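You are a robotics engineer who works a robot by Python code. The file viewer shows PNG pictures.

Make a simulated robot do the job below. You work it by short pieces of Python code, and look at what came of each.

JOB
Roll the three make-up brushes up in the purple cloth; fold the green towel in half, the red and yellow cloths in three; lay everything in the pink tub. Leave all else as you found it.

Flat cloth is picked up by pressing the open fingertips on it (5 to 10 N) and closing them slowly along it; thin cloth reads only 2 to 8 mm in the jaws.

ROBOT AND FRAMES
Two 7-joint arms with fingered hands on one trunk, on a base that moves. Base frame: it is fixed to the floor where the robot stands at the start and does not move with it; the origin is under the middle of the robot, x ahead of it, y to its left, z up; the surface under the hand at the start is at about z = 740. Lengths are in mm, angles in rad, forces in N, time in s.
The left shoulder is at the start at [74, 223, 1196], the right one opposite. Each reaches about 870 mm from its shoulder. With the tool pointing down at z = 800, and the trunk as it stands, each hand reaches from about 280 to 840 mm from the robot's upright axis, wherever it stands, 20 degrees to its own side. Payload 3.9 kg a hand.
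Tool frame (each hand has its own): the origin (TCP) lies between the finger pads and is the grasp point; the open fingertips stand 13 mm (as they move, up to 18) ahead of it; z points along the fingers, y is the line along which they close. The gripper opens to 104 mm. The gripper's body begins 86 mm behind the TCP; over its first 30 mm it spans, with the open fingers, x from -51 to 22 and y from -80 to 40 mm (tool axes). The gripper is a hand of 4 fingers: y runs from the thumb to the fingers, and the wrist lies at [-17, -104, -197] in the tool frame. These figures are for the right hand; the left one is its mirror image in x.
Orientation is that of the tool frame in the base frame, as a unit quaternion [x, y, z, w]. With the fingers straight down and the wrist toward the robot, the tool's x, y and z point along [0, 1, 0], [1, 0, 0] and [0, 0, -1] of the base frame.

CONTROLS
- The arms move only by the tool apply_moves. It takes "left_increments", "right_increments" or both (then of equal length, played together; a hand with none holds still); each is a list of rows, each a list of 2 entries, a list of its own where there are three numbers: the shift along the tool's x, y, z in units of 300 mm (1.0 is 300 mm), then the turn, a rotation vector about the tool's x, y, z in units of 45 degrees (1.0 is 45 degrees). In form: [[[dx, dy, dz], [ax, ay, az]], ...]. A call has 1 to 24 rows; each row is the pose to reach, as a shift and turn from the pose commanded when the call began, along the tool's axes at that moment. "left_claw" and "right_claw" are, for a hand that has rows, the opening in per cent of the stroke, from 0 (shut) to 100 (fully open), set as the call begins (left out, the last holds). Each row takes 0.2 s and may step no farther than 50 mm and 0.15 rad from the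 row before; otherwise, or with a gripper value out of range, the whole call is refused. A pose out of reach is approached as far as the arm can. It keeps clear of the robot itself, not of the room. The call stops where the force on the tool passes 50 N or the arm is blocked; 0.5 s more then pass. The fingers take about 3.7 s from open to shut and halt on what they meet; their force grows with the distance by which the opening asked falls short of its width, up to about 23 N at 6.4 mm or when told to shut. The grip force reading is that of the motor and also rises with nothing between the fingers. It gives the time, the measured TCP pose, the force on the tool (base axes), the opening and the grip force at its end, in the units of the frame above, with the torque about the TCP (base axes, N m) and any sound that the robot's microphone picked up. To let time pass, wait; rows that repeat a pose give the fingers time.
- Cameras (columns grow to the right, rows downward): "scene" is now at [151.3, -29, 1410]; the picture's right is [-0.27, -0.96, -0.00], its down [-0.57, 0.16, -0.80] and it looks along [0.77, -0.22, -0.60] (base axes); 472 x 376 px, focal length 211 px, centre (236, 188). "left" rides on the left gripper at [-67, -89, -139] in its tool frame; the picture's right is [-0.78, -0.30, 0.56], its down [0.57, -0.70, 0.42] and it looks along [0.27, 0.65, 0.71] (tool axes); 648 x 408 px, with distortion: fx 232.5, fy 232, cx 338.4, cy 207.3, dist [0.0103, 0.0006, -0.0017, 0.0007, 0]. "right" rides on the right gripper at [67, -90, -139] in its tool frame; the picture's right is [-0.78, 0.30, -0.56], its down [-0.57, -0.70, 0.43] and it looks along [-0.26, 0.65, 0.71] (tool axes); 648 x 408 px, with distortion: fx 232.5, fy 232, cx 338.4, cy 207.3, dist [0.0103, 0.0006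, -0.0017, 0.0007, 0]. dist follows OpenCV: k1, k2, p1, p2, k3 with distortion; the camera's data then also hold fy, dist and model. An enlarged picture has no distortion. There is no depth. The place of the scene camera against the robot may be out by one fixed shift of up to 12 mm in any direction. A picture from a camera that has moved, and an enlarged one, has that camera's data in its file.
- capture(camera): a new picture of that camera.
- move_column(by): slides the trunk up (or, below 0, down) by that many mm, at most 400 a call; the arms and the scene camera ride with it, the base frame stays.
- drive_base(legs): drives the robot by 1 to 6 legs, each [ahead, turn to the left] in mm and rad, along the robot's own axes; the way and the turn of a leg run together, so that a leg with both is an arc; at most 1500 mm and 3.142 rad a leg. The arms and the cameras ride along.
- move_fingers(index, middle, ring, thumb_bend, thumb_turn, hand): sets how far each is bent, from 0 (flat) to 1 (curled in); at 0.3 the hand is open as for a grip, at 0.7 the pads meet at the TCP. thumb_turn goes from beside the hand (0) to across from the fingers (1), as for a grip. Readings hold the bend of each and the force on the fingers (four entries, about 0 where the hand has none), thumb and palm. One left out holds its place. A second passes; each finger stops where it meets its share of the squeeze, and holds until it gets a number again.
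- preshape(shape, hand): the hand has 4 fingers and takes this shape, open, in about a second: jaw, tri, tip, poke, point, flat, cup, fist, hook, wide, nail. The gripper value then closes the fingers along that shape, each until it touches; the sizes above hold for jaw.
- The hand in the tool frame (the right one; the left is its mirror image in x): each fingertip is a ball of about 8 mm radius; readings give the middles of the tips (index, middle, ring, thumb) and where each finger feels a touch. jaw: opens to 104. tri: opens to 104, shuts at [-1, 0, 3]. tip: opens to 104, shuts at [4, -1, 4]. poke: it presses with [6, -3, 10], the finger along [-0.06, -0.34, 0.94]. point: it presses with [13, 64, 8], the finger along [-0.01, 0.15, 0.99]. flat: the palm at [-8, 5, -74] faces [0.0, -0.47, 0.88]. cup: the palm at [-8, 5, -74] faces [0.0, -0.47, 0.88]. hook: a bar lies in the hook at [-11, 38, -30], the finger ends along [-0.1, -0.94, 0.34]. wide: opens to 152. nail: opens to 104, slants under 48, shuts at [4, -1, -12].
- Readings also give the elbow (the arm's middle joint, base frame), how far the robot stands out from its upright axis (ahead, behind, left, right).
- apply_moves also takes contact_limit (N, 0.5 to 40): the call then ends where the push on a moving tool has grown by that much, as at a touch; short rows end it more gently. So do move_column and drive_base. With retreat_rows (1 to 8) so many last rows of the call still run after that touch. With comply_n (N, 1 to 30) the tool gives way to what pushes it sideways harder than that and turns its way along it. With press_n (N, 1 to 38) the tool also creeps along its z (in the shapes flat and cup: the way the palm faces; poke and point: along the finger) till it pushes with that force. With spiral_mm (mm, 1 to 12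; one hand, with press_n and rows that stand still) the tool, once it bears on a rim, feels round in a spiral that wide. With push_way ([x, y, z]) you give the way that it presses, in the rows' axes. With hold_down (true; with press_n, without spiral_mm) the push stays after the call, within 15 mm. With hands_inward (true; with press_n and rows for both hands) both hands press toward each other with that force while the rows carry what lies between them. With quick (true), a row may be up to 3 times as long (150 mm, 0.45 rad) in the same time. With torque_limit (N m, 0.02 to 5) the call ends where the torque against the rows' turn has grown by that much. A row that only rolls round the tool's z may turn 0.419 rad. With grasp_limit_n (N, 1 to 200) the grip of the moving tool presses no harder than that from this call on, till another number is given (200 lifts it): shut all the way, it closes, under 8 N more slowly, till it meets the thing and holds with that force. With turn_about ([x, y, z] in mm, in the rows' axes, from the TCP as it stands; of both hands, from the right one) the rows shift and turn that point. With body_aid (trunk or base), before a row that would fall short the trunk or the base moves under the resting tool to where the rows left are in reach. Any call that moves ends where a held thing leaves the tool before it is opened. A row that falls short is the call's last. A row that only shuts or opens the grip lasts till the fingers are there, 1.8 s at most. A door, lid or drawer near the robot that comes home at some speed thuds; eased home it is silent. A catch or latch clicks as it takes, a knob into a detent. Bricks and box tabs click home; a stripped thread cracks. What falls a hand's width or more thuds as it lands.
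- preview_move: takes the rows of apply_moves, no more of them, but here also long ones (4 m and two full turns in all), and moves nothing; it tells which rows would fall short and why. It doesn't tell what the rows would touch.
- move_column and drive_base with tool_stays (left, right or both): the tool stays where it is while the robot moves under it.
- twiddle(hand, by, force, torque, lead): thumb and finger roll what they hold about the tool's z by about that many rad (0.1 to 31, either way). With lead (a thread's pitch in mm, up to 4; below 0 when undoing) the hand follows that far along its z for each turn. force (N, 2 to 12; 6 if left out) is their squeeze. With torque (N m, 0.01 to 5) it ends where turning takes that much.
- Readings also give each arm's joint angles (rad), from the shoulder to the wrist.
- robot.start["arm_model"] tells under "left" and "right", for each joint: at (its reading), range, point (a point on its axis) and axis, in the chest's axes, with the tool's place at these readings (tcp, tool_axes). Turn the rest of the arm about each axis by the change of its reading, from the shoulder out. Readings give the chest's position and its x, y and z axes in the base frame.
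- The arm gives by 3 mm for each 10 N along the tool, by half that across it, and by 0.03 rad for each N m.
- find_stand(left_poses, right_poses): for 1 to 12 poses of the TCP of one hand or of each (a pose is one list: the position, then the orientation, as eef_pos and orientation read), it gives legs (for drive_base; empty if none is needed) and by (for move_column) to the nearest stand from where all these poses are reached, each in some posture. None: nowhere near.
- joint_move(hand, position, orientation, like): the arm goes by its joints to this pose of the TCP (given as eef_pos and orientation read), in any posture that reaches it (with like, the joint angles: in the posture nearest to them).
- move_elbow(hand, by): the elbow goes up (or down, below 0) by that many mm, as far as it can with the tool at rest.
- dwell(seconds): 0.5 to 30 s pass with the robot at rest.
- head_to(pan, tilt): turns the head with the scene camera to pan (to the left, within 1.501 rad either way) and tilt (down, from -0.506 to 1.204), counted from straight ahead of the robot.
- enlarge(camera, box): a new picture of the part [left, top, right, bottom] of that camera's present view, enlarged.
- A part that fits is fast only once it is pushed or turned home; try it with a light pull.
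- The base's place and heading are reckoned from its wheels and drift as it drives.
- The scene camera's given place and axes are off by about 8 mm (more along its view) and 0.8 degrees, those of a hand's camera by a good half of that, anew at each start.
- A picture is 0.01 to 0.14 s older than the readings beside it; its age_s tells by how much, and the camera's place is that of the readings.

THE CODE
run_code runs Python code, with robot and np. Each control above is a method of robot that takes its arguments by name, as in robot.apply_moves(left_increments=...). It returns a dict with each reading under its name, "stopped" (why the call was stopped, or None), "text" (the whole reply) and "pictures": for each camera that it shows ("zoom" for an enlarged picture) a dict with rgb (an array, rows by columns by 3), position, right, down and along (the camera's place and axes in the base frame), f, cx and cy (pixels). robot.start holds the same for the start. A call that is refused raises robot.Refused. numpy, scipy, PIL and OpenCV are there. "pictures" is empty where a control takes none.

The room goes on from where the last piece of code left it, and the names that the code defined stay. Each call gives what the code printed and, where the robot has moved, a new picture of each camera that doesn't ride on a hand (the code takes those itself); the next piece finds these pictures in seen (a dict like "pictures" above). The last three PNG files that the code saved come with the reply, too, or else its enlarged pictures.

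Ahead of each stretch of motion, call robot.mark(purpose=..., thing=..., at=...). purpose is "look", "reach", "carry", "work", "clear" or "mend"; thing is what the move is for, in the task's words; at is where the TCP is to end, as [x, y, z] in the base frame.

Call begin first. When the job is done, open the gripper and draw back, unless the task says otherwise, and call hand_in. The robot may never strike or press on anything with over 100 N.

Request:
begin()

```text
The code runs in /workdir/runs/start0.
t: 0.0
left_eef_pos: [433.6, -49.0, 912.9]
left_orientation: [0.706, 0.708, 0.003, -0.004]
left_ft_force: [0.0, 0.0, 0.0]
left_ft_torque: [0.0, 0.0, 0.0]
left_opening: 103.7
left_grasp_force: 0.0
left_shape: jaw
left_bend: [0.3, 0.3, 0.3, 0.3, 0.98]
left_finger forces: [0.0, 0.0, 0.1, 0.0, 0.1, 0.1]
left_fingertips: [[-11.9, 59.2, 2.9], [11.1, 60.1, 4.3], [35.3, 60.1, 0.1], [-0.5, -59.4, 1.7]]
left_joint angles: [0.176, -0.07, -0.915, 2.016, -0.445, -1.772, 0.803]
left_elbow: [137.1, 176.9, 916.2]
right_eef_pos: [387.1, -469.1, 951.5]
right_orientation: [0.709, 0.705, 0.001, 0.0]
right_ft_force: [0.0, 0.0, 0.0]
right_ft_torque: [0.0, 0.0, 0.0]
right_opening: 103.7
right_grasp_force: 0.0
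right_shape: jaw
right_bend: [0.3, 0.3, 0.3, 0.3, 0.98]
right_finger forces: [0.0, 0.1, 0.0, 0.1, 0.1, 0.0]
right_fingertips: [[11.4, 59.4, 2.7], [-10.7, 60.5, 3.6], [-34.9, 59.2, -0.1], [0.0, -60.5, 0.8]]
right_joint angles: [-0.737, 1.009, 0.621, 2.346, 1.093, -1.089, 0.225]
right_elbow: [-66.1, -464.2, 1098.0]
trunk travel left (down, up): [-649.0, 291.0]
robot x, y, heading: [-3.4, -1.2, 0.003]
stands out: [510.0, 240.0, 280.0, 540.0]
chest position: [0.1, -0.2, 1195.7]
chest axes: [[1.0, 0.0, -0.0001], [0.0, 1.0, 0.0002], [0.0001, -0.0002, 1.0]]
head pan, tilt: [-0.278, 0.639]
at 0 s; pictures: scene
```

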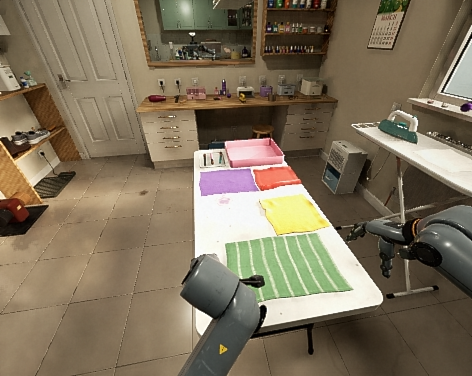

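```python
import numpy as np, cv2, json
from PIL import Image
print({k:(v if k not in('pictures','text') else None) for k,v in robot.start.items()})
p=robot.start['pictures']['scene']
print({k:v for k,v in p.items() if k!='rgb'})
z=robot.enlarge(camera='scene',box=[170,120,400,340])
print({k:v for k,v in z['pictures']['zoom'].items() if k!='rgb'}, z['pictures']['zoom']['rgb'].shape)
z2=robot.enlarge(camera='scene',box=[185,130,315,220])
print(z['text'])
```

```text
{'stopped': None, 'text': None, 't': 0.0, 'left_eef_pos': [433.6, -49.0, 912.9], 'left_orientation': [0.706, 0.708, 0.003, -0.004], 'left_ft_force': [0.0, 0.0, 0.0], 'left_ft_torque': [0.0, 0.0, 0.0], 'left_opening': 103.7, 'left_grasp_force': 0.0, 'left_shape': 'jaw', 'left_bend': [0.3, 0.3, 0.3, 0.3, 0.98], 'left_finger forces': [0.0, 0.0, 0.1, 0.0, 0.1, 0.1], 'left_fingertips': [[-11.9, 59.2, 2.9], [11.1, 60.1, 4.3], [35.3, 60.1, 0.1], [-0.5, -59.4, 1.7]], 'left_joint angles': [0.176, -0.07, -0.915, 2.016, -0.445, -1.772, 0.803], 'left_elbow': [137.1, 176.9, 916.2], 'right_eef_pos': [387.1, -469.1, 951.5], 'right_orientation': [0.709, 0.705, 0.001, 0.0], 'right_ft_force': [0.0, 0.0, 0.0], 'right_ft_torque': [0.0, 0.0, 0.0], 'right_opening': 103.7, 'right_grasp_force': 0.0, 'right_shape': 'jaw', 'right_bend': [0.3, 0.3, 0.3, 0.3, 0.98], 'right_finger forces': [0.0, 0.1, 0.0, 0.1, 0.1, 0.0], 'right_fingertips': [[11.4, 59.4, 2.7], [-10.7, 60.5, 3.6], [-34.9, 59.2, -0.1], [0.0, -60.5, 0.8]], 'right_joint angles': [-0.737, 1.009, 0.621, 2.346, 1.093, -1.089, 0.225], 'right_elbow': [-66.1, -464.2, 1098.0], 'trunk travel left (down, up)': [-649.0, 291.0], 'robot x, y, heading': [-3.4, -1.2, 0.003], 'stands out': [510.0, 240.0, 280.0, 540.0], 'chest position': [0.1, -0.2, 1195.7], 'chest axes': [[1.0, 0.0, -0.0001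], [0.0, 1.0, 0.0002], [0.0001, -0.0002, 1.0]], 'head pan, tilt': [-0.278, 0.639], 'pictures': None, 'arm_model': {'left': {'at': [0.17628, -0.06912, -0.91455, 2.01551, -0.44576, -1.77221, 0.8032], 'range': [[-1.15192, 2.96706], [-0.40143, 2.56563], [-2.56563, 2.56563], [0.03491, 2.51327], [-2.86234, 2.86234], [-2.00713, 2.00713], [-3.00197, 3.00197]], 'point': [[69.9, 153.8, 0.0], [73.5, 223.2, 0.3], [87.7, 216.8, -85.0], [137.2, 177.5, -279.6], [195.2, 87.6, -242.9], [329.3, -34.2, -85.8], [362.4, -33.6, -129.8]], 'axis': [[0.0, -0.9554, -0.2954], [0.9845, -0.0518, 0.1676], [-0.1636, 0.0735, 0.9838], [-0.8186, -0.5667, -0.0937], [-0.4267, 0.7092, -0.5612], [-0.5728, -0.6921, -0.4391], [-0.6004, -0.0105, 0.7997]], 'slides': [False, False, False, False, False, False, False], 'tcp': [433.5, -48.5, -282.7], 'tool_axes': [[-0.0037, 0.9999, 0.0103], [1.0, 0.0037, -0.0018], [-0.0018, 0.0103, -0.9999]]}, 'right': {'at': [-0.73705, 1.00845, 0.62134, 2.3452, 1.0924, -1.08926, 0.22532], 'range': [[-1.15192, 2.96706], [-0.40143, 2.56563], [-2.56563, 2.56563], [0.03491, 2.51327], [-2.86234, 2.86234], [-2.00713, 2.00713], [-3.00197, 3.00197]], 'point': [[69.9, -153.3, 0.1], [56.1, -221.3, 5.2], [11.8, -289.6, -24.7], [-66.0, -464.0, -98.2], [46.7, -470.2, -91.4], [282.0, -485.6, -47.8], [315.2, -485.7, -91.6]], 'axis': [[0.0, -0.9553, 0.2957], [-0.7405, 0.1987, 0.642], [-0.5104, -0.7878, -0.3447], [-0.0755, -0.3583, 0.9306], [0.9693, 0.1928, 0.1529], [0.1731, -0.9759, 0.133], [0.6039, -0.0015, -0.7971]], 'slides': [False, False, False, False, False, False, False], 'tcp': [387.1, -468.9, -244.0], 'tool_axes': [[0.005, 1.0, 0.0019], [1.0, -0.005, 0.0026], [0.0026, 0.0019, -1.0]]}}}
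{'position': array([ 151.3,  -29. , 1410. ]), 'right': array([-2.738e-01, -9.618e-01, -1.000e-04]), 'down': array([-0.573 ,  0.1633, -0.8031]), 'along': array([ 0.7725, -0.2198, -0.5958]), 'f': 210.8, 'cx': 236.0, 'cy': 188.0, 'age_s': 0.031}
{'position': array([ 151.3,  -29. , 1410. ]), 'right': array([-2.738e-01, -9.618e-01, -1.000e-04]), 'down': array([-0.573 ,  0.1633, -0.8031]), 'along': array([ 0.7725, -0.2198, -0.5958]), 'f': 360.2, 'cx': 152.3, 'cy': 116.2, 'age_s': 0.031} (376, 472, 3)
1.71 times; it has an f, cx and cy of its own
at 0 s; pictures: 002_zoom.png, 003_zoom.png
```

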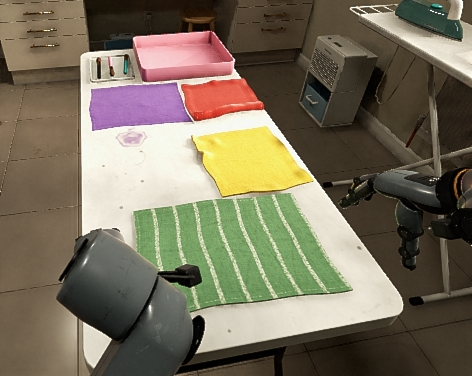

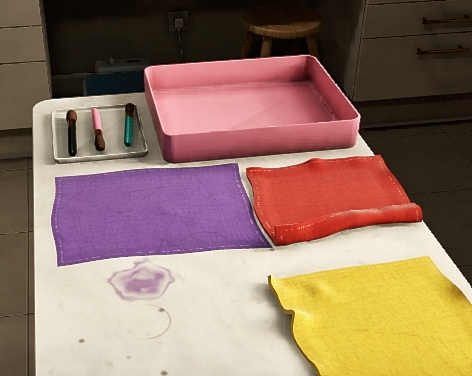

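```python
from scipy.spatial.transform import Rotation as R
def ray(p,u,v):
    u=np.asarray(u,float);v=np.asarray(v,float)
    x=(u-p['cx'])/p['f']; y=(v-p['cy'])/p.get('fy',p['f'])
    if p.get('dist') is not None:
        d=np.array(p['dist']); 
        pts=np.stack([u,v],-1).reshape(-1,1,2)
        K=np.array([[p['f'],0,p['cx']],[0,p.get('fy',p['f']),p['cy']],[0,0,1]])
        q=cv2.undistortPoints(pts,K,d).reshape(u.shape+(2,)); x=q[...,0];y=q[...,1]
    return x[...,None]*np.array(p['right'])+y[...,None]*np.array(p['down'])+np.array(p['along'])
def hit(p,u,v,z=740):
    d=ray(p,u,v); o=np.array(p['position']); t=(z-o[2])/d[...,2]
    return o+t[...,None]*d
def proj(p,P):
    P=np.asarray(P,float)-np.array(p['position'])
    zc=P@np.array(p['along']); x=P@np.array(p['right'])/zc; y=P@np.array(p['down'])/zc
    if p.get('dist') is not None:
        k1,k2,p1,p2,k3=p['dist']; r2=x*x+y*y; s=1+k1*r2+k2*r2**2+k3*r2**3
        x,y=x*s+2*p1*x*y+p2*(r2+2*x*x), y*s+p1*(r2+2*y*y)+2*p2*x*y
    u=x*p['f']+p['cx']; v=y*p.get('fy',p['f'])+p['cy']
    u=np.where(zc>1,u,-1e4); v=np.where(zc>1,v,-1e4)
    return np.stack([u,v],-1)
def ortho(ps,xr,yr,z=740,res=1.0,grid=50,name=None):
    # picture: up = +x, left = +y
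    if isinstance(ps,dict): ps=[ps]
    xs=np.arange(xr[1],xr[0],-res); ys=np.arange(yr[1],yr[0],-res)
    X,Y=np.meshgrid(xs,ys,indexing='ij'); P=np.stack([X,Y,np.full_like(X,z)],-1)
    out=np.zeros(X.shape+(3,),np.uint8); best=np.zeros(X.shape)
    for p in ps:
        uv=proj(p,P).astype(np.float32); h,w=p['rgb'].shape[:2]
        ok=(uv[...,0]>=0)&(uv[...,0]<w-1)&(uv[...,1]>=0)&(uv[...,1]<h-1)
        im=cv2.remap(np.ascontiguousarray(p['rgb']),uv[...,0],uv[...,1],cv2.INTER_CUBIC)
        m=ok&(p['f']>=best); out[m]=im[m]; best[m]=p['f']
    raw=out.copy()
    if grid:
        ov=out.copy()
        for x in range(int(np.ceil(xr[0]/grid))*grid,int(xr[1]),grid):
            r=int(round((xr[1]-x)/res)); cv2.line(ov,(0,r),(out.shape[1],r),(0,0,255),1)
        for y in range(int(np.ceil(yr[0]/grid))*grid,int(yr[1]),grid):
            c=int(round((yr[1]-y)/res)); cv2.line(ov,(c,0),(c,out.shape[0]),(0,0,255),1)
        out=cv2.addWeighted(ov,0.3,out,0.7,0)
        for x in range(int(np.ceil(xr[0]/grid))*grid,int(xr[1]),grid):
            r=int(round((xr[1]-x)/res)); cv2.putText(out,str(x),(2,r-2),0,0.4,(0,160,255),1,cv2.LINE_AA)
        for y in range(int(np.ceil(yr[0]/grid))*grid,int(yr[1]),grid):
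            c=int(round((yr[1]-y)/res)); cv2.putText(out,str(y),(c+2,12),0,0.4,(0,160,255),1,cv2.LINE_AA)
    if name: Image.fromarray(out).save(name)
    return raw
def zoom(box,cam='scene'):
    return robot.enlarge(camera=cam,box=[int(b) for b in box])['pictures']['zoom']
ps=[p,z['pictures']['zoom'],z2['pictures']['zoom']]
for b in [[190,135,270,199],[245,135,325,199],[245,185,345,265],[215,225,365,320]]:
    ps.append(zoom(b))
ortho(ps,(250,1850),(-750,250),res=1.6,grid=100,name='o.png')
Image.fromarray(ps[3]['rgb']).resize((944,752),Image.LANCZOS).save('a.png')
Image.fromarray(ps[4]['rgb']).resize((944,752),Image.LANCZOS).save('b.png')
```

```text
at 0 s; pictures: o.png, a.png, b.png
```

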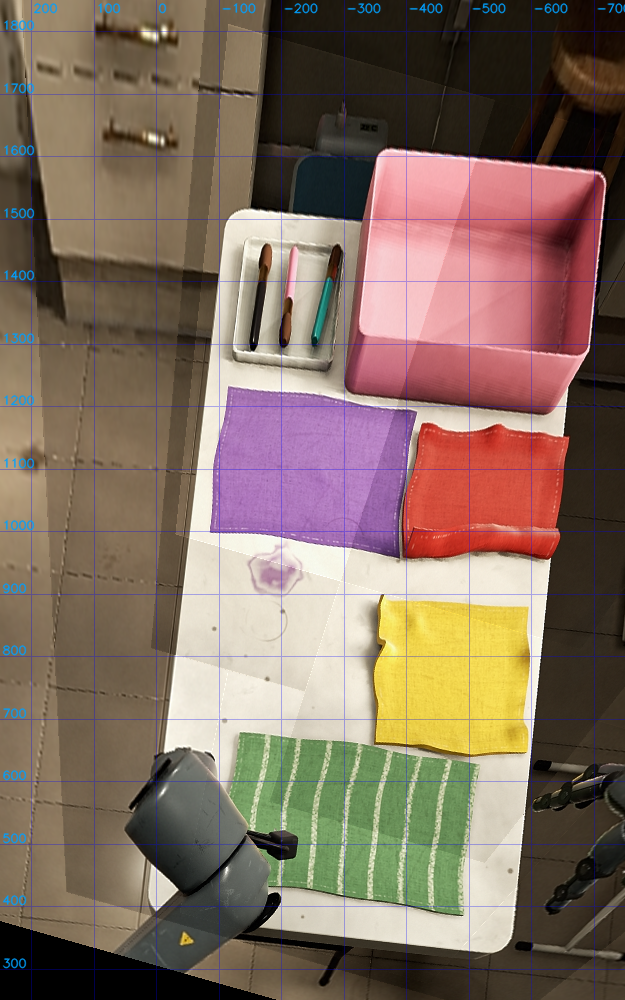

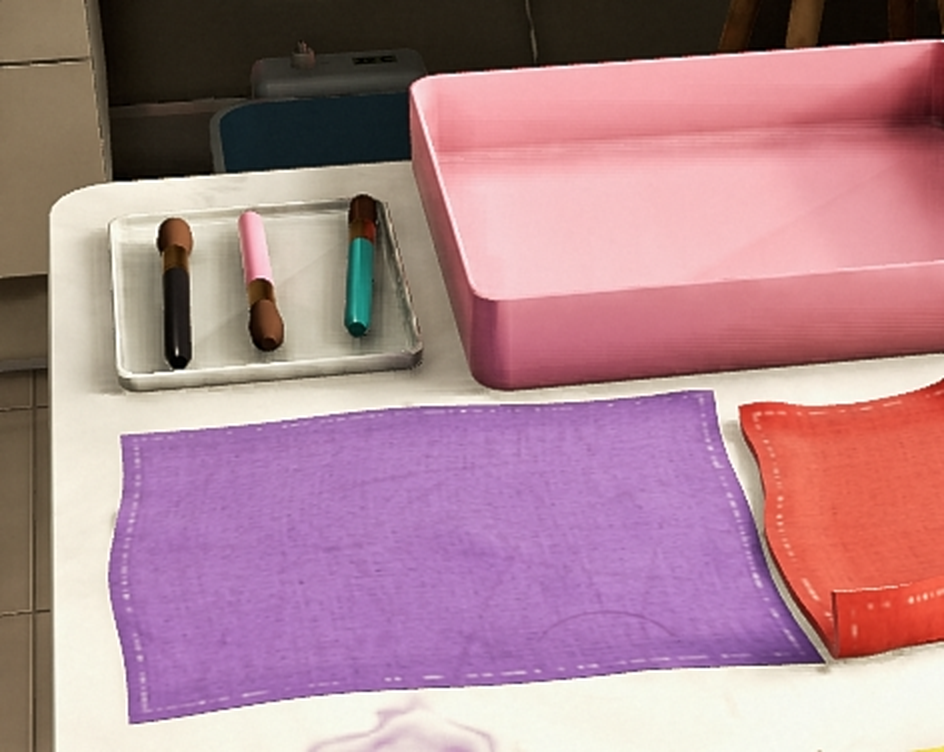

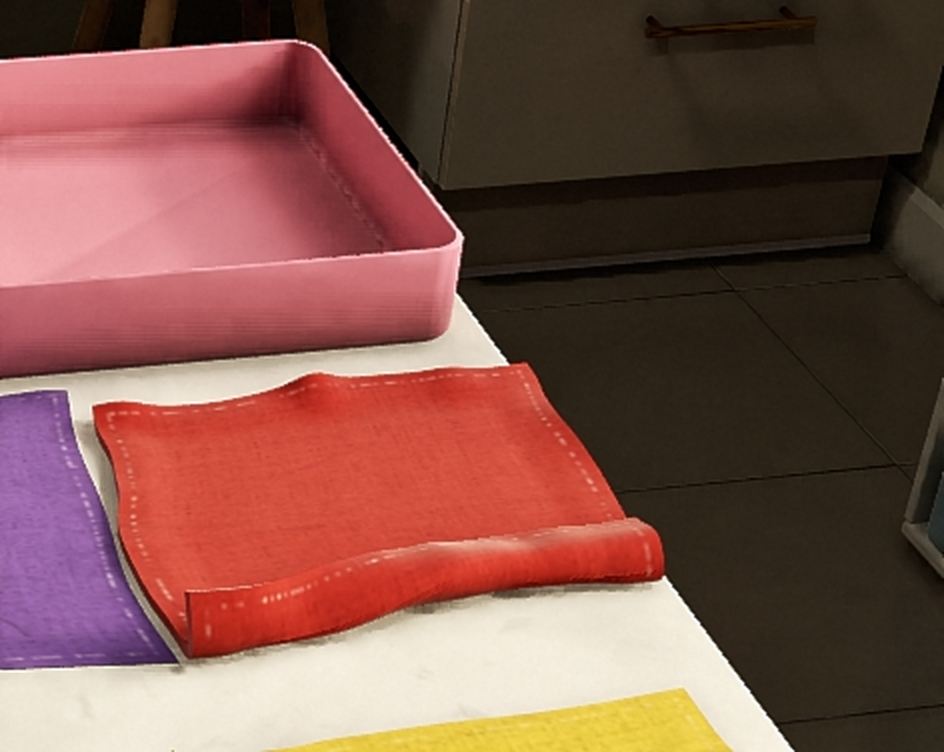

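```python
def big(p,name,s=2):
    im=Image.fromarray(p['rgb']); im.resize((int(im.width*s),int(im.height*s)),Image.LANCZOS).save(name)
def cap(c): return robot.capture(camera=c)['pictures'][c]
L=cap('left');Rr=cap('right')
print({k:v for k,v in L.items() if k!='rgb'})
Image.fromarray(np.vstack([L['rgb'],Rr['rgb']])).resize((972,1224),Image.LANCZOS).save('a.png')
big(zoom([250,185,340,245]),'b.png')
big(zoom([335,190,472,300]),'c.png')
```

```text
{'position': array([ 344.6, -118. , 1051.9]), 'right': array([-0.2929, -0.7709, -0.5656]), 'down': array([-0.7043,  0.574 , -0.4177]), 'along': array([ 0.6467,  0.2759, -0.7111]), 'f': 232.5, 'cx': 338.4, 'cy': 207.3, 'fy': 232.0, 'dist': array([ 0.0103,  0.0006, -0.0017,  0.0007,  0.    ]), 'model': 'radial', 'age_s': 0.042}
at 0 s; pictures: a.png, b.png, c.png
```

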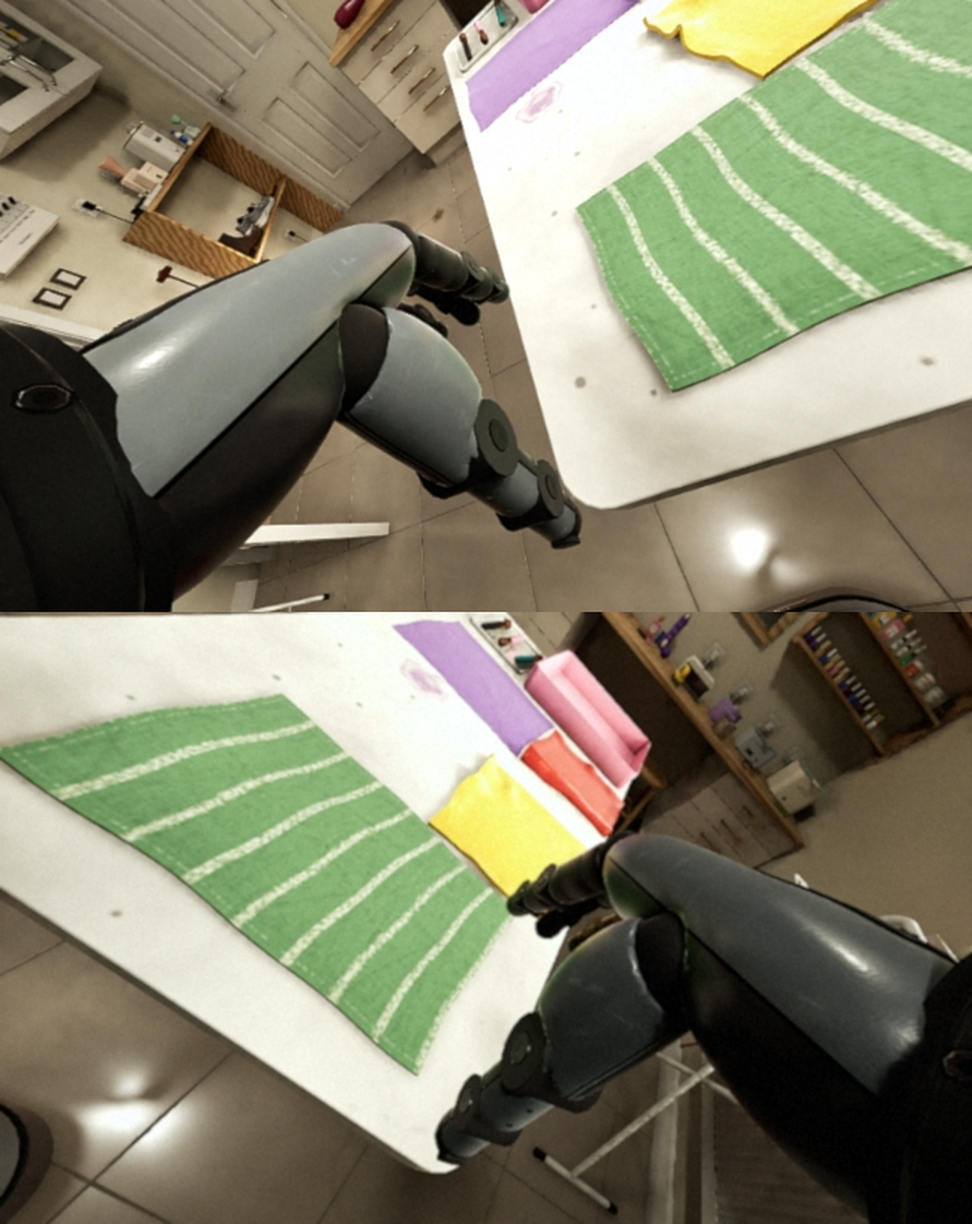

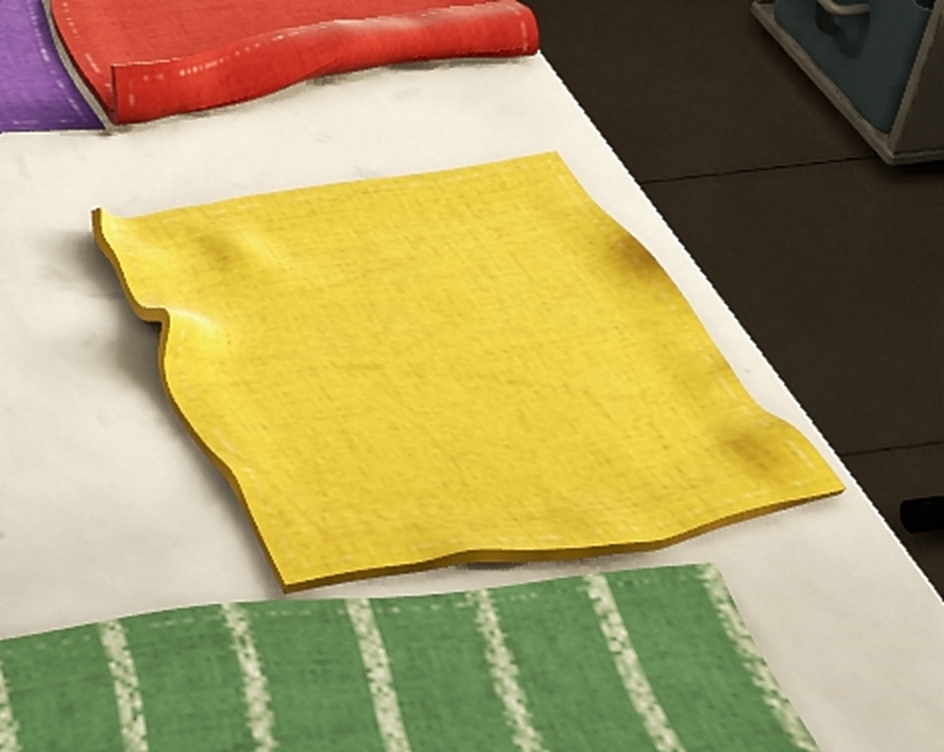

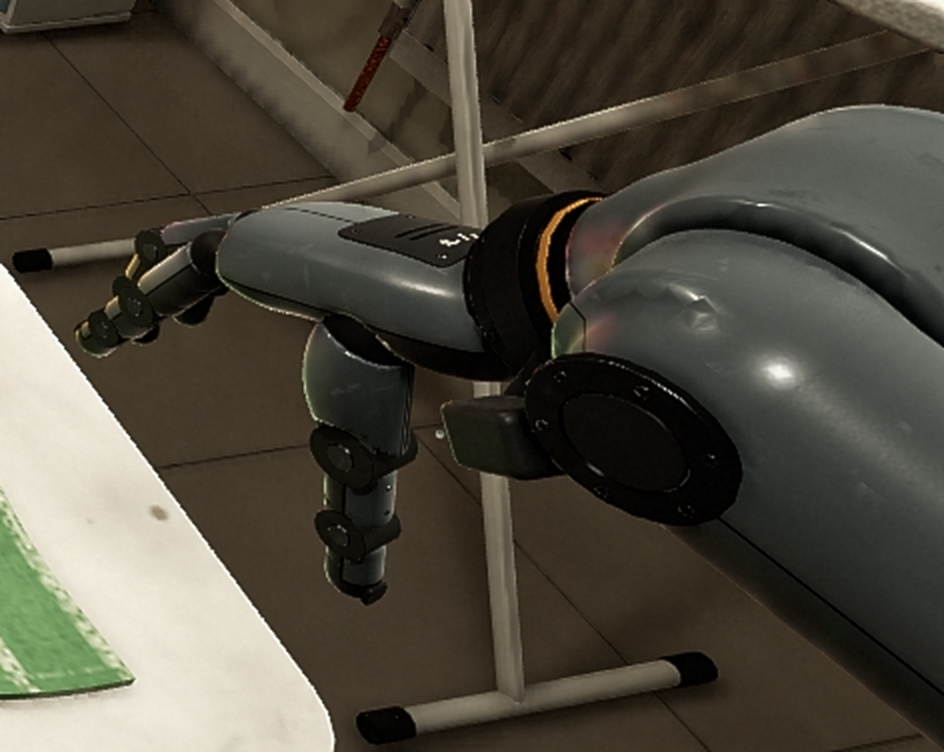

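```python
robot.mark(purpose='look',thing='floor on the way to the purple cloth',at=[433.6,-49,912.9])
r=robot.head_to(pan=0.85,tilt=0.85)
s=cap('scene')
big(s,'a.png')
ortho([p,s],(-600,2400),(-1200,1800),z=0,res=3.5,grid=200,name='o.png')
print(r['text'])
```

```text
t: 1.8
left_eef_pos: [433.6, -49.0, 912.9]
left_orientation: [0.706, 0.708, 0.003, -0.004]
left_ft_force: [0.0, 0.2, -0.1]
left_ft_torque: [-0.03, -0.01, -0.02]
left_opening: 103.7
left_grasp_force: 0.1
left_shape: jaw
left_bend: [0.3, 0.3, 0.3, 0.3, 0.98]
left_finger forces: [0.0, 0.1, 0.0, 0.1, 0.1, 0.0]
left_fingertips: [[-11.9, 59.2, 2.9], [11.1, 60.1, 4.3], [35.3, 60.1, 0.1], [-0.5, -59.4, 1.7]]
left_joint angles: [0.176, -0.07, -0.915, 2.016, -0.445, -1.772, 0.803]
left_elbow: [137.1, 176.9, 916.2]
right_eef_pos: [387.1, -469.1, 951.5]
right_orientation: [0.709, 0.705, 0.001, 0.0]
right_ft_force: [-0.1, 0.0, 0.0]
right_ft_torque: [0.0, 0.0, 0.0]
right_opening: 103.7
right_grasp_force: 0.0
right_shape: jaw
right_bend: [0.3, 0.3, 0.3, 0.3, 0.98]
right_finger forces: [0.0, 0.0, 0.0, 0.1, 0.0, 0.1]
right_fingertips: [[11.4, 59.4, 2.7], [-10.7, 60.5, 3.6], [-34.9, 59.2, -0.1], [0.0, -60.5, 0.8]]
right_joint angles: [-0.737, 1.009, 0.621, 2.346, 1.093, -1.089, 0.225]
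right_elbow: [-66.1, -464.2, 1098.0]
trunk travel left (down, up): [-649.0, 291.0]
robot x, y, heading: [-3.4, -1.2, 0.003]
stands out: [510.0, 240.0, 280.0, 540.0]
chest position: [0.1, -0.2, 1195.7]
chest axes: [[1.0, 0.0, -0.0001], [0.0, 1.0, 0.0002], [0.0001, -0.0002, 1.0]]
head pan, tilt: [0.852, 0.85]
at 2 s; pictures: scene, a.png, o.png
```

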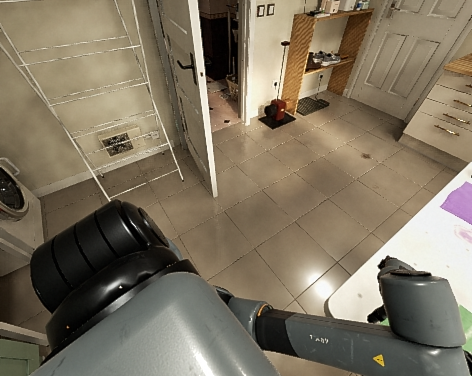

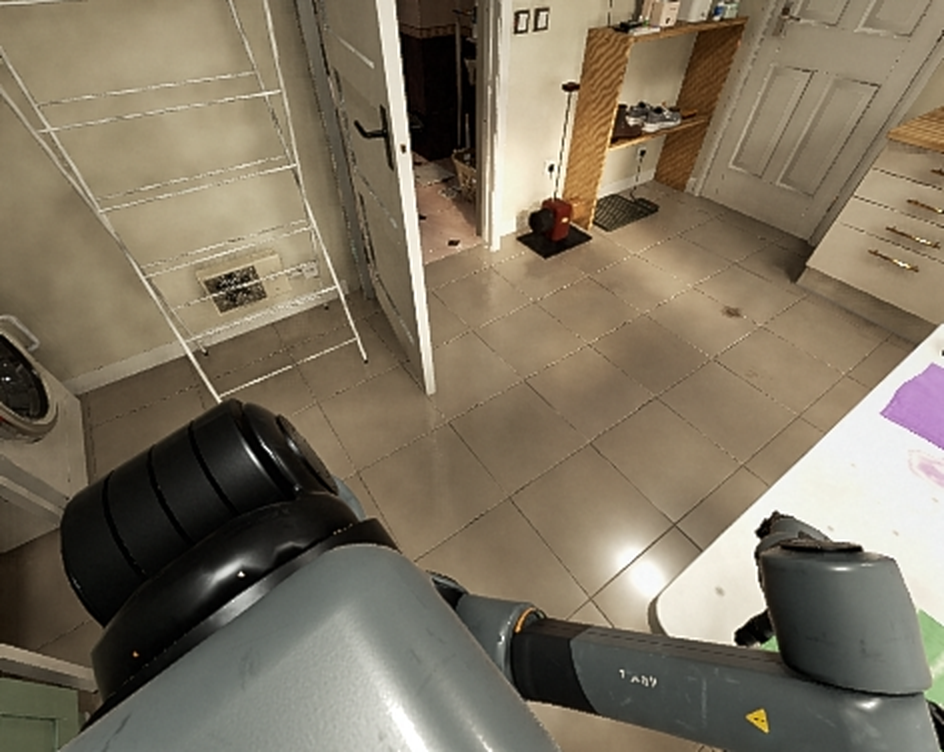

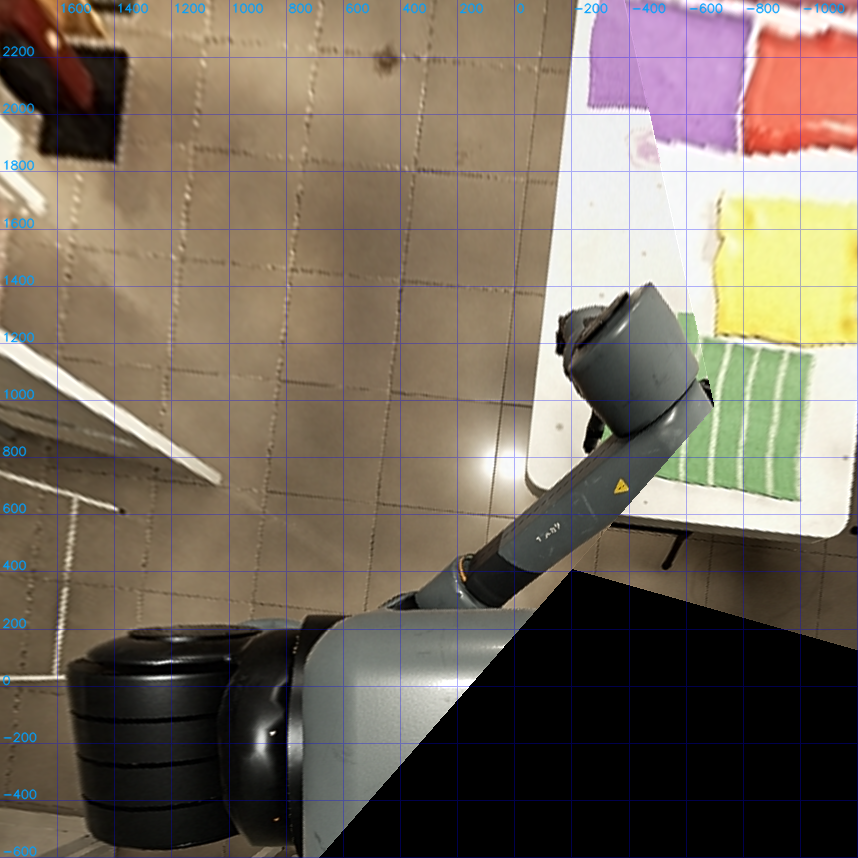

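```python
big(zoom([0,150,200,376]),'a.png')
print({k:v for k,v in s.items() if k!='rgb'})
for uv in [(0,325),(45,345),(40,360),(0,228),(33,255),(42,200)]:
    print(uv,[hit(s,*uv,z=zz).round() for zz in (0,450,850)])
```

```text
{'position': array([ 111.4,   69.7, 1388.9]), 'right': array([ 7.519e-01, -6.593e-01, -2.000e-04]), 'down': array([-0.4955, -0.565 , -0.6598]), 'along': array([ 0.4349,  0.4962, -0.7515]), 'f': 210.8, 'cx': 236.0, 'cy': 188.0, 'age_s': 0.047}
(0, 325) [array([-746., 1090.,    0.]), array([-469.,  760.,  450.]), array([-221.,  466.,  850.])]
(45, 345) [array([-576.,  822.,    0.]), array([-354.,  578.,  450.]), array([-155.,  361.,  850.])]
(40, 360) [array([-609.,  768.,    0.]), array([-375.,  542.,  450.]), array([-168.,  341.,  850.])]
(0, 228) [array([-682., 1856.,    0.]), array([-425., 1277.,  450.]), array([-197.,  763.,  850.])]
(33, 255) [array([-534., 1445.,    0.]), array([-325.,  999.,  450.]), array([-139.,  603.,  850.])]
(42, 200) [array([-391., 1955.,    0.]), array([-228., 1344.,  450.]), array([-83., 801., 850.])]
at 2 s; pictures: a.png
```

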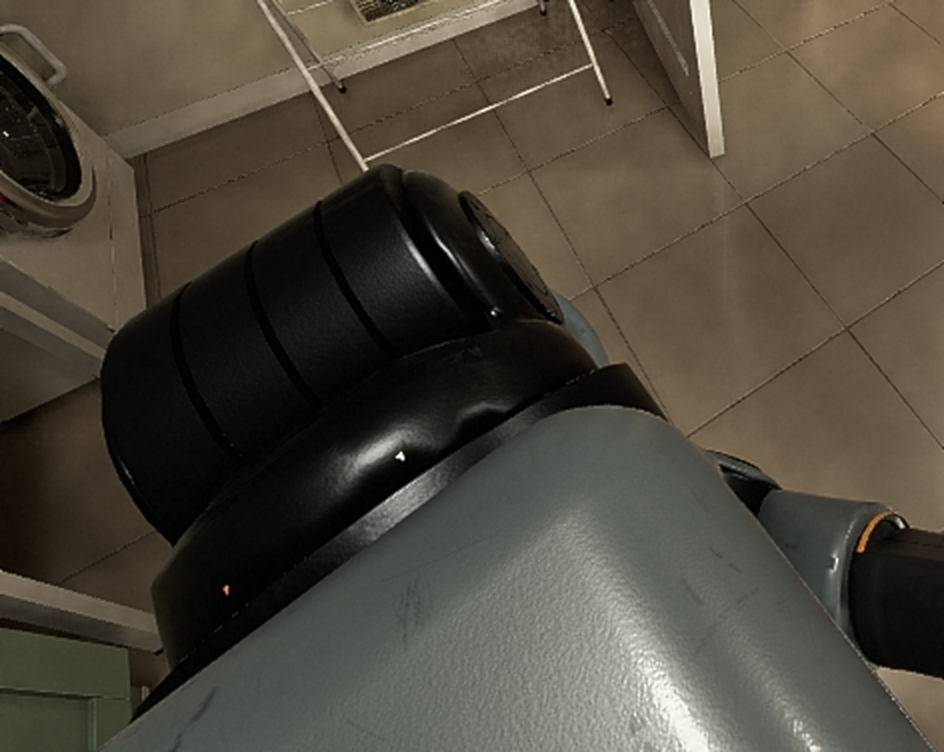

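```python
def sim(pose,legs):
    x,y,h=pose; out=[]
    for a,t in legs:
        for i in range(50):
            h2=h+t/50; x+=a/50*np.cos((h+h2)/2); y+=a/50*np.sin((h+h2)/2); h=h2; out.append((x,y,h))
    return np.array(out)
legs=[[0,1.347],[150,0],[584,-1.46],[620,0],[160,-1.571]]
tr=sim((-3.4,-1.2,0.003),legs)
U0=np.array([np.cos(-.11),np.sin(-.11)]);N0=np.array([np.sin(-.11),-np.cos(-.11)]);T0=np.array([420,12.])
for i in range(49,len(tr),50): print(tr[i].round(2),((tr[i,:2]-T0)@U0).round(),((tr[i,:2]-T0)@N0).round())
def brief(r,hands=('left','right')):
    print('t',r['t'],'stopped',r['stopped'],'base',r.get('robot x, y, heading'),'chest',r.get('chest position'))
    for h in hands:
        print(h,r[h+'_eef_pos'],r[h+'_orientation'],'F',r[h+'_ft_force'],'open',r[h+'_opening'],'gf',r[h+'_grasp_force'],'ff',r[h+'_finger forces'])
robot.mark(purpose='reach',thing='make-up brushes and purple cloth',at=[1060,-160,913])
robot.head_to(pan=0.0,tilt=0.95)
r=robot.drive_base(legs=legs)
print(r['text'])
```

```text
[-3.4  -1.2   1.35] -419.0 60.0
[ 29.45 145.16   1.35] -403.0 -89.0
[ 4.6367e+02  4.5515e+02 -1.1000e-01] -5.0 -445.0
[ 1.07992e+03  3.87090e+02 -1.10000e-01] 615.0 -445.0
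[1169.97  274.65   -1.68] 717.0 -343.0
t: 18.6
left_eef_pos: [1109.5, -188.6, 912.9]
left_orientation: [0.998, -0.057, 0.005, -0.001]
left_ft_force: [0.0, -0.1, 0.0]
left_ft_torque: [0.03, 0.0, 0.0]
left_opening: 103.7
left_grasp_force: 0.2
left_shape: jaw
left_bend: [0.3, 0.3, 0.3, 0.3, 0.98]
left_finger forces: [0.0, 0.1, 0.0, 0.0, 0.0, 0.1]
left_fingertips: [[-11.9, 59.2, 2.9], [11.1, 60.1, 4.3], [35.3, 60.1, 0.1], [-0.5, -59.4, 1.7]]
left_joint angles: [0.176, -0.07, -0.915, 2.014, -0.447, -1.772, 0.803]
left_elbow: [1369.1, 79.0, 916.0]
right_eef_pos: [698.5, -93.8, 951.7]
right_orientation: [0.998, -0.061, 0.002, 0.002]
right_ft_force: [-0.5, 0.4, 0.3]
right_ft_torque: [-0.04, -0.06, 0.02]
right_opening: 103.7
right_grasp_force: 0.1
right_shape: jaw
right_bend: [0.3, 0.3, 0.3, 0.3, 0.98]
right_finger forces: [0.0, 0.1, 0.0, 0.0, 0.1, 0.0]
right_fingertips: [[11.4, 59.4, 2.7], [-10.7, 60.5, 3.6], [-34.8, 60.3, -0.1], [0.0, -60.5, 0.8]]
right_joint angles: [-0.737, 1.007, 0.62, 2.346, 1.091, -1.091, 0.227]
right_elbow: [756.1, 356.0, 1096.8]
trunk travel left (down, up): [-649.0, 291.0]
robot x, y, heading: [1208.3, 241.0, -1.69]
stands out: [510.0, 240.0, 280.0, 540.0]
chest position: [1208.9, 236.6, 1195.8]
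chest axes: [[-0.1163, -0.9932, 0.0002], [0.9932, -0.1163, 0.0001], [0.0, 0.0002, 1.0]]
head pan, tilt: [0.0, 0.949]
cut short: leg 3
at 19 s; pictures: scene
```

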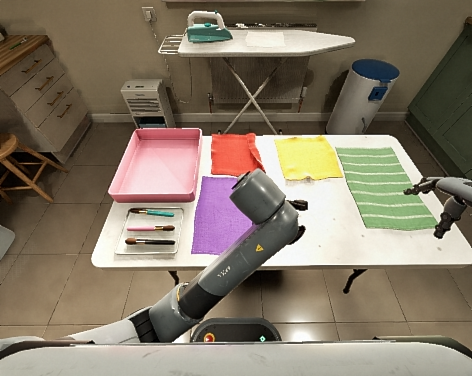

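```python
H0=-1.69; O0=np.array([1208.3,241.0,0]); RW=R.from_euler('z',H0)
def toW(P): return RW.inv().apply(np.asarray(P,float)-O0)
def toB(P): return RW.apply(np.asarray(P,float))+O0
def camW(p):
    q=dict(p); q['position']=toW(p['position'])
    for k in('right','down','along'): q[k]=RW.inv().apply(np.array(p[k],float))
    return q
def cap(c): return camW(robot.capture(camera=c)['pictures'][c])
def zoom(box,cam='scene'): return camW(robot.enlarge(camera=cam,box=[int(b) for b in box])['pictures']['zoom'])
def zoomW(xr,yr,z=740,cam='scene',base=None):
    b=base or cap(cam)
    uv=proj(b,[[x,y,z] for x in xr for y in yr]); h,w=b['rgb'].shape[:2]
    lo=np.clip(uv.min(0),0,[w-8,h-8]); hi=np.clip(uv.max(0),8,[w,h])
    return zoom([lo[0],lo[1],np.ceil(hi[0]),np.ceil(hi[1])],cam)
def survey(xr,yr,z=740,nx=2,ny=2,res=1.0,grid=50,name='o.png',cam='scene'):
    b=cap(cam); ps=[b]
    xs=np.linspace(*xr,nx+1); ys=np.linspace(*yr,ny+1)
    for i in range(nx):
        for j in range(ny):
            try: ps.append(zoomW(xs[i:i+2],ys[j:j+2],z,cam,b))
            except Exception as e: print('zoom',e)
    return ortho(ps,xr,yr,z,res,grid,name),ps
raw,ps=survey((250,950),(-850,500),nx=2,ny=4,res=1.1)
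print(ps[0]['position'],ps[0]['along'])
big(zoom([105,195,195,265]),'a.png')
big(zoom([200,125,290,195]),'b.png')
```

```text
[1.40341451e+02 1.29884269e+00 1.38020000e+03] [ 0.58287859  0.00132625 -0.8126    ]
at 19 s; pictures: o.png, a.png, b.png
```

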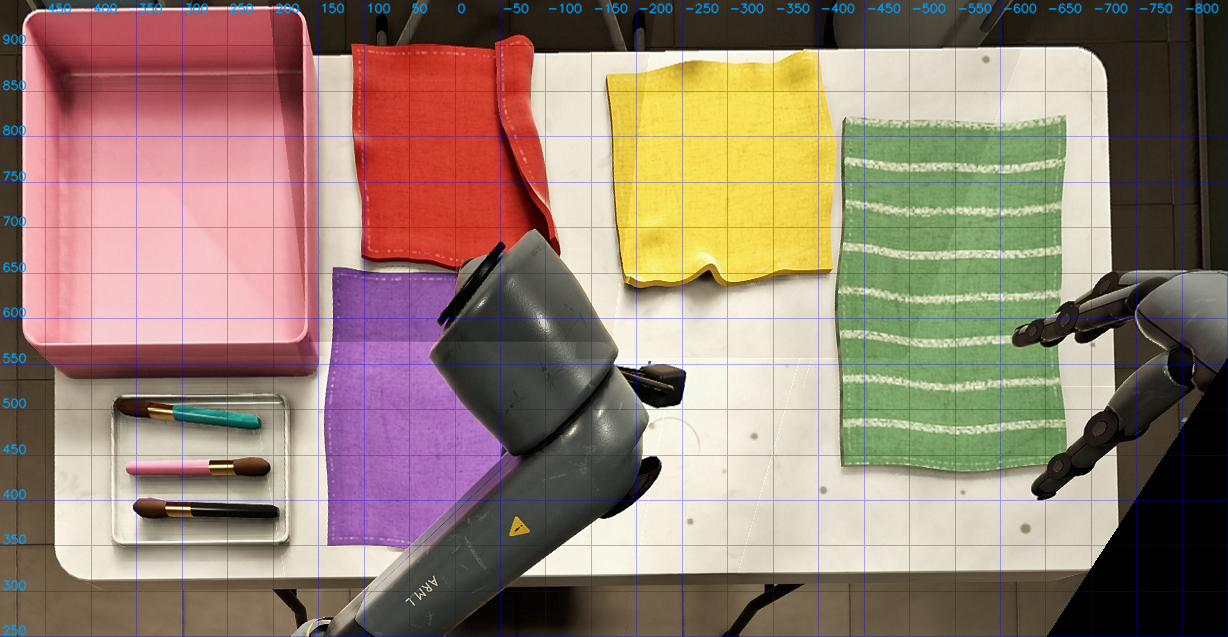

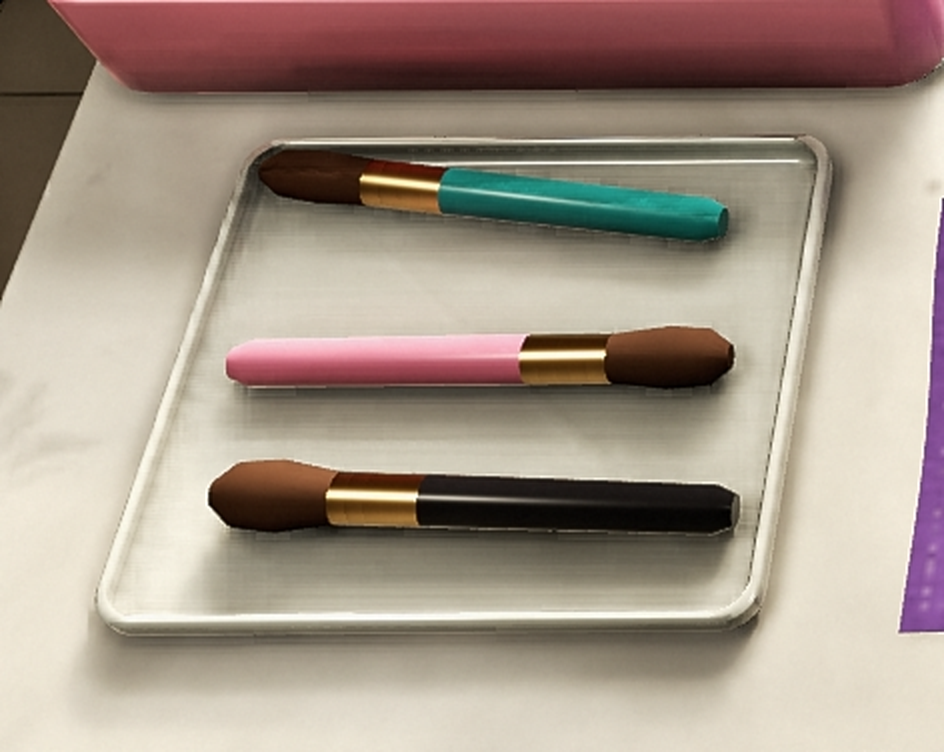

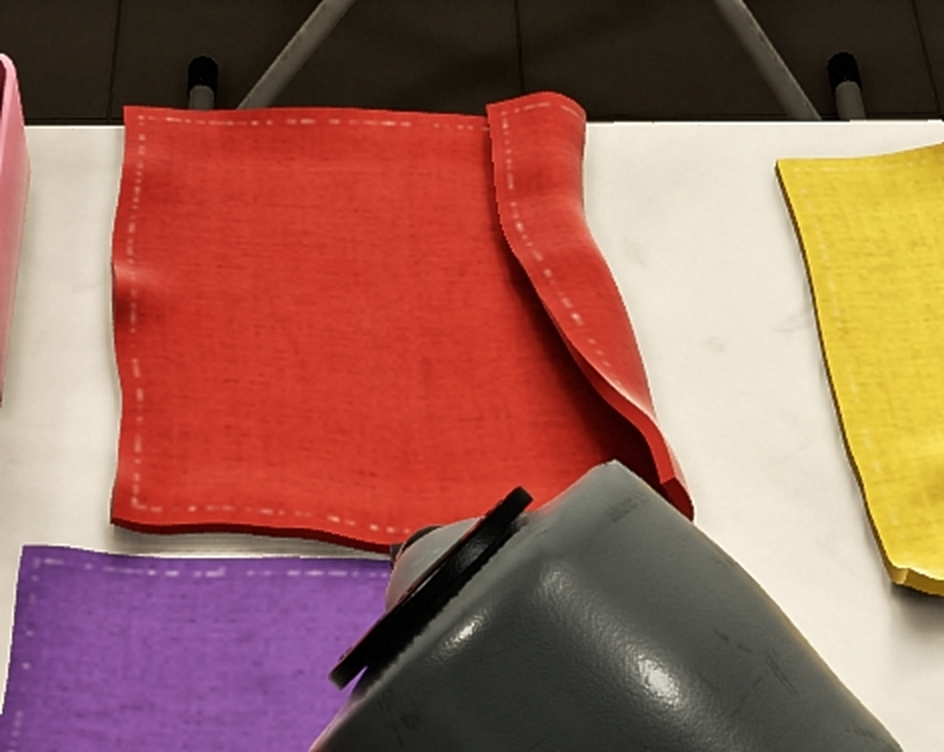

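```python
from scipy.spatial.transform import Slerp
from scipy.interpolate import PchipInterpolator
D0=R.from_matrix(np.array([[0,1,0],[1,0,0],[0,0,-1]]).T)
def ori(yaw=0,pitch=0,roll=0):
    # deg; pitch>0: fingers tilt ahead (+X); yaw>0: turn left; roll>0: fingers tilt to the left
    return R.from_euler('z',yaw,degrees=True)*R.from_euler('x',roll,degrees=True)*R.from_euler('y',-pitch,degrees=True)*D0
ST={'r':r}
def poseW(h,r=None):
    r=r or ST['r']; return toW(r[h+'_eef_pos']), RW.inv()*R.from_quat(r[h+'_orientation'])
def ypr(Rm):
    a=(Rm*D0.inv()).as_euler('ZXY',degrees=True); return np.array([a[0],-a[2],a[1]]).round(1)
def brief(r=None,hands=('left','right')):
    r=r or ST['r']
    print('t',r['t'],'stopped:',r['stopped'],'| chest',toW(r['chest position']).round())
    for h in hands:
        P,Q=poseW(h,r)
        print(' ',h,P.round(1),ypr(Q),'F',RW.inv().apply(r[h+'_ft_force']).round(1),'open',r[h+'_opening'],'gf',r[h+'_grasp_force'],'ff',r[h+'_finger forces'],'elb',toW(r[h+'_elbow']).round())
    ex=[l for l in r['text'].split('\n') if not any(l.startswith(k) for k in ('t:','left_','right_','trunk travel','robot x','stands out','chest ','head pan','at '))]
    if ex: print('  ',ex)
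def tipsW(h,r=None):
    r=r or ST['r']; P,Q=poseW(h,r); return P+Q.apply(np.array(r[h+'_fingertips']))
def dense(P0,Q0,wps,n=40,smooth=True):
    Ps=[np.array(P0,float)];Qs=[Q0]
    for w in wps:
        Ps.append(np.array(w[0],float)); Qs.append(w[1] if w[1] is not None else Qs[-1])
    return np.array(Ps),R.concatenate(Qs)
def plan(paths,step=40,astep=0.12,ease=True,smooth=True,minrows=1):
    # paths: {hand:[(pos,rot),...]}, same number of waypoints for both hands
    d={h:dense(*poseW(h),w) for h,w in paths.items()}
    seg=np.max([np.maximum(np.linalg.norm(np.diff(P,axis=0),axis=1)/step,(Q[:-1].inv()*Q[1:]).magnitude()/astep) for P,Q in d.values()],axis=0)+1e-3
    k=np.r_[0,np.cumsum(seg)]; tt=np.linspace(0,k[-1],600); f={}
    for h,(P,Q) in d.items():
        fp=PchipInterpolator(k,P) if smooth and len(k)>2 else (lambda t,P=P:np.stack([np.interp(t,k,P[:,i]) for i in range(3)],-1))
        f[h]=(fp,Slerp(k,Q))
    ds=np.max([np.maximum(np.linalg.norm(np.diff(fp(tt),axis=0),axis=1)/step,(fq(tt[:-1]).inv()*fq(tt[1:])).magnitude()/astep) for fp,fq in f.values()],axis=0)+1e-9
    s=np.r_[0,np.cumsum(ds)]; n=max(minrows,int(np.ceil(s[-1])))
    w=np.ones(n)
    if ease and n>=3: w=np.r_[0.5,np.ones(n-1),0.5]
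    sv=np.cumsum(w)/w.sum()*s[-1]; tv=np.clip(np.interp(sv,s,tt),0,k[-1])
    return {h:(fp(tv),fq(tv)) for h,(fp,fq) in f.items()}
def rows_of(h,P,Q):
    P0,Q0=poseW(h)
    return [[list(map(float,Q0.inv().apply(P[i]-P0)/300)),list(map(float,(Q0.inv()*Q[i]).as_rotvec()/(np.pi/4)))] for i in range(len(P))]
def run(pl,claw=None,hold=0,quiet=False,**kw):
    pl={h:(np.vstack([P]+[P[-1:]]*hold),R.concatenate([Q]+[Q[-1:]]*hold)) for h,(P,Q) in pl.items()}
    n=len(next(iter(pl.values()))[0]); nc=int(np.ceil(n/24)); cuts=np.linspace(0,n,nc+1).round().astype(int)
    for a,b in zip(cuts[:-1],cuts[1:]):
        args=dict(kw)
        for h,(P,Q) in pl.items():
            args[h+'_increments']=rows_of(h,P[a:b],Q[a:b])
            c=claw.get(h) if isinstance(claw,dict) else claw
            if c is not None and a==0: args[h+'_claw']=float(np.clip(c/1.04,0,100))
        r=robot.apply_moves(**args); ST['r']=r
        if r['stopped']: break
    if not quiet: brief(r,tuple(pl))
    return r
def go(left=None,right=None,claw=None,step=40,astep=0.12,ease=True,smooth=True,minrows=1,**kw):
    paths={h:w for h,w in(('left',left),('right',right)) if w is not None}
    return run(plan(paths,step,astep,ease,smooth,minrows),claw,**kw)
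def stay(hands,n=1,claw=None,**kw):
    args=dict(kw)
    for h in hands:
        args[h+'_increments']=[[[0,0,0],[0,0,0]]]*n
        c=claw.get(h) if isinstance(claw,dict) else claw
        if c is not None: args[h+'_claw']=float(np.clip(c/1.04,0,100))
    r=robot.apply_moves(**args); ST['r']=r; brief(r,hands); return r
def prev(left=None,right=None,**kw):
    args={}
    for h,w in(('left',left),('right',right)):
        if w is not None:
            P,Q=dense(*poseW(h),w); args[h+'_increments']=rows_of(h,P[1:],Q[1:])
    r=robot.preview_move(**args); print(r['text'])
def mark(purpose,thing,at): robot.mark(purpose=purpose,thing=thing,at=[float(v) for v in toB(at).round()])
def do(f,**kw):
    r=getattr(robot,f)(**kw); ST['r']=r; return r
brief()
zb=zoom([105,195,195,265])
for nm,a,b in [('teal',(260,172),(727,219)),('pink',(226,362),(734,357)),('black',(210,496),(738,509))]:
    A=hit(zb,a[0]/2,a[1]/2,752);B=hit(zb,b[0]/2,b[1]/2,752); print(nm,A.round(),B.round(),((A+B)/2).round(),np.linalg.norm(A-B).round(),np.degrees(np.arctan2(-(A-B)[0],(A-B)[1])).round(1))
for uv in [(540,139),(540,158),(440,617),(440,632)]: print(uv,hit(zb,uv[0]/2,uv[1]/2,752).round(),hit(zb,uv[0]/2,uv[1]/2,741).round())
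print(np.linalg.norm(hit(zb,240,335/2,752)-hit(zb,240,385/2,752)))
prev(left=[((385,272,830),ori()),((385,272,758),ori()),((480,22,758),ori())])
```

```text
t 18.6 stopped: None | chest [4.000e+00 1.000e+00 1.196e+03]
  left [438.3 -47.  912.9] [ 0.3 -0.1  0.6] F [0.1 0.  0. ] open 103.7 gf 0.2 ff [0.0, 0.1, 0.0, 0.0, 0.0, 0.1] elb [142. 179. 916.]
  right [ 393.1 -466.4  951.7] [-0.2  0.2  0.2] F [-0.3 -0.5  0.3] open 103.7 gf 0.1 ff [0.0, 0.1, 0.0, 0.0, 0.1, 0.0] elb [ -60. -463. 1097.]
   ['cut short: leg 3']
teal [496. 364. 752.] [479. 209. 752.] [487. 287. 752.] 156.0 -6.2
pink [429. 355. 752.] [431. 199. 752.] [430. 277. 752.] 156.0 0.7
black [386. 346. 752.] [382. 189. 752.] [384. 268. 752.] 157.0 -1.3
(540, 139) [508. 276. 752.] [515. 281. 741.]
(540, 158) [501. 274. 752.] [507. 279. 741.]
(440, 617) [350. 269. 752.] [354. 274. 741.]
(440, 632) [346. 268. 752.] [349. 273. 741.]
17.080195503132934
every row is in reach
left fingertips at the last pose, as now bent (base frame): [[1155.0, -296.0, 755.0], [1177.0, -299.0, 754.0], [1201.0, -302.0, 758.0], [1180.0, -179.0, 757.0]]
at 19 s; pictures: scene, 030_zoom.png
```

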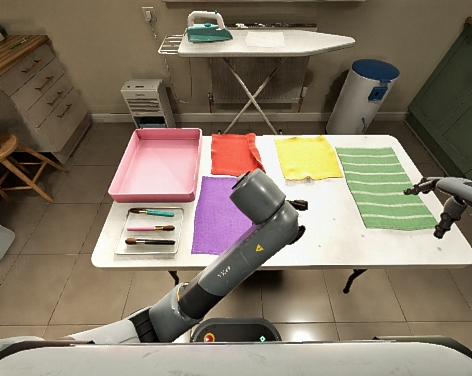

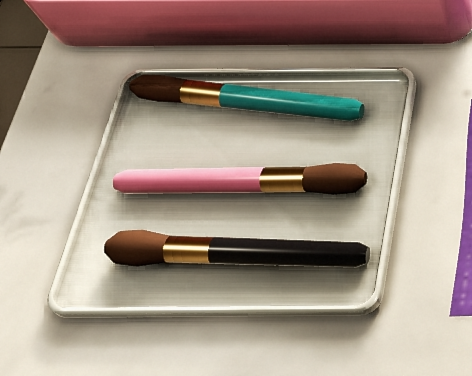

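```python
mark('reach','pink make-up brush',(430,272,758))
r=go(left=[((432,200,870),ori()),((430,272,810),ori())],claw=33)
print(r['left_fingertips'])
c=cap('left')
def draw(c,pts,name,s=2,col=(255,0,0)):
    im=cv2.resize(c['rgb'],None,fx=s,fy=s,interpolation=cv2.INTER_CUBIC)
    for u in proj(c,pts).reshape(-1,2): cv2.drawMarker(im,(int(u[0]*s),int(u[1]*s)),col,cv2.MARKER_CROSS,10,1)
    Image.fromarray(im).save(name)
ends=[[496,364,752],[479,209,752],[429,355,752],[431,199,752],[386,346,752],[382,189,752]]
draw(c,np.vstack([ends,tipsW('left')]),'a.png')
ortho(c,(320,560),(120,400),z=752,res=0.4,grid=20,name='b.png')
raw,ps=survey((300,700),(-150,200),nx=2,ny=2,res=0.5,grid=20)
```

```text
t 21.0 stopped: None | chest [5.000e+00 1.000e+00 1.196e+03]
  left [430.  273.1 809.9] [ 0.2  0.  -0.1] F [-0.1  0.2 -0.1] open 33.1 gf 0.1 ff [0.0, 0.0, 0.0, 0.0, 0.0, 0.0] elb [-12. 353. 949.]
   ["left joints allow a turn about the tool's z of: [4.189, -1.571]"]
[[-9.6, 23.8, 4.2], [10.4, 24.0, 4.3], [31.6, 24.9, 0.7], [-0.2, -24.5, 2.2]]
at 21 s; pictures: scene, a.png, b.png, o.png
```

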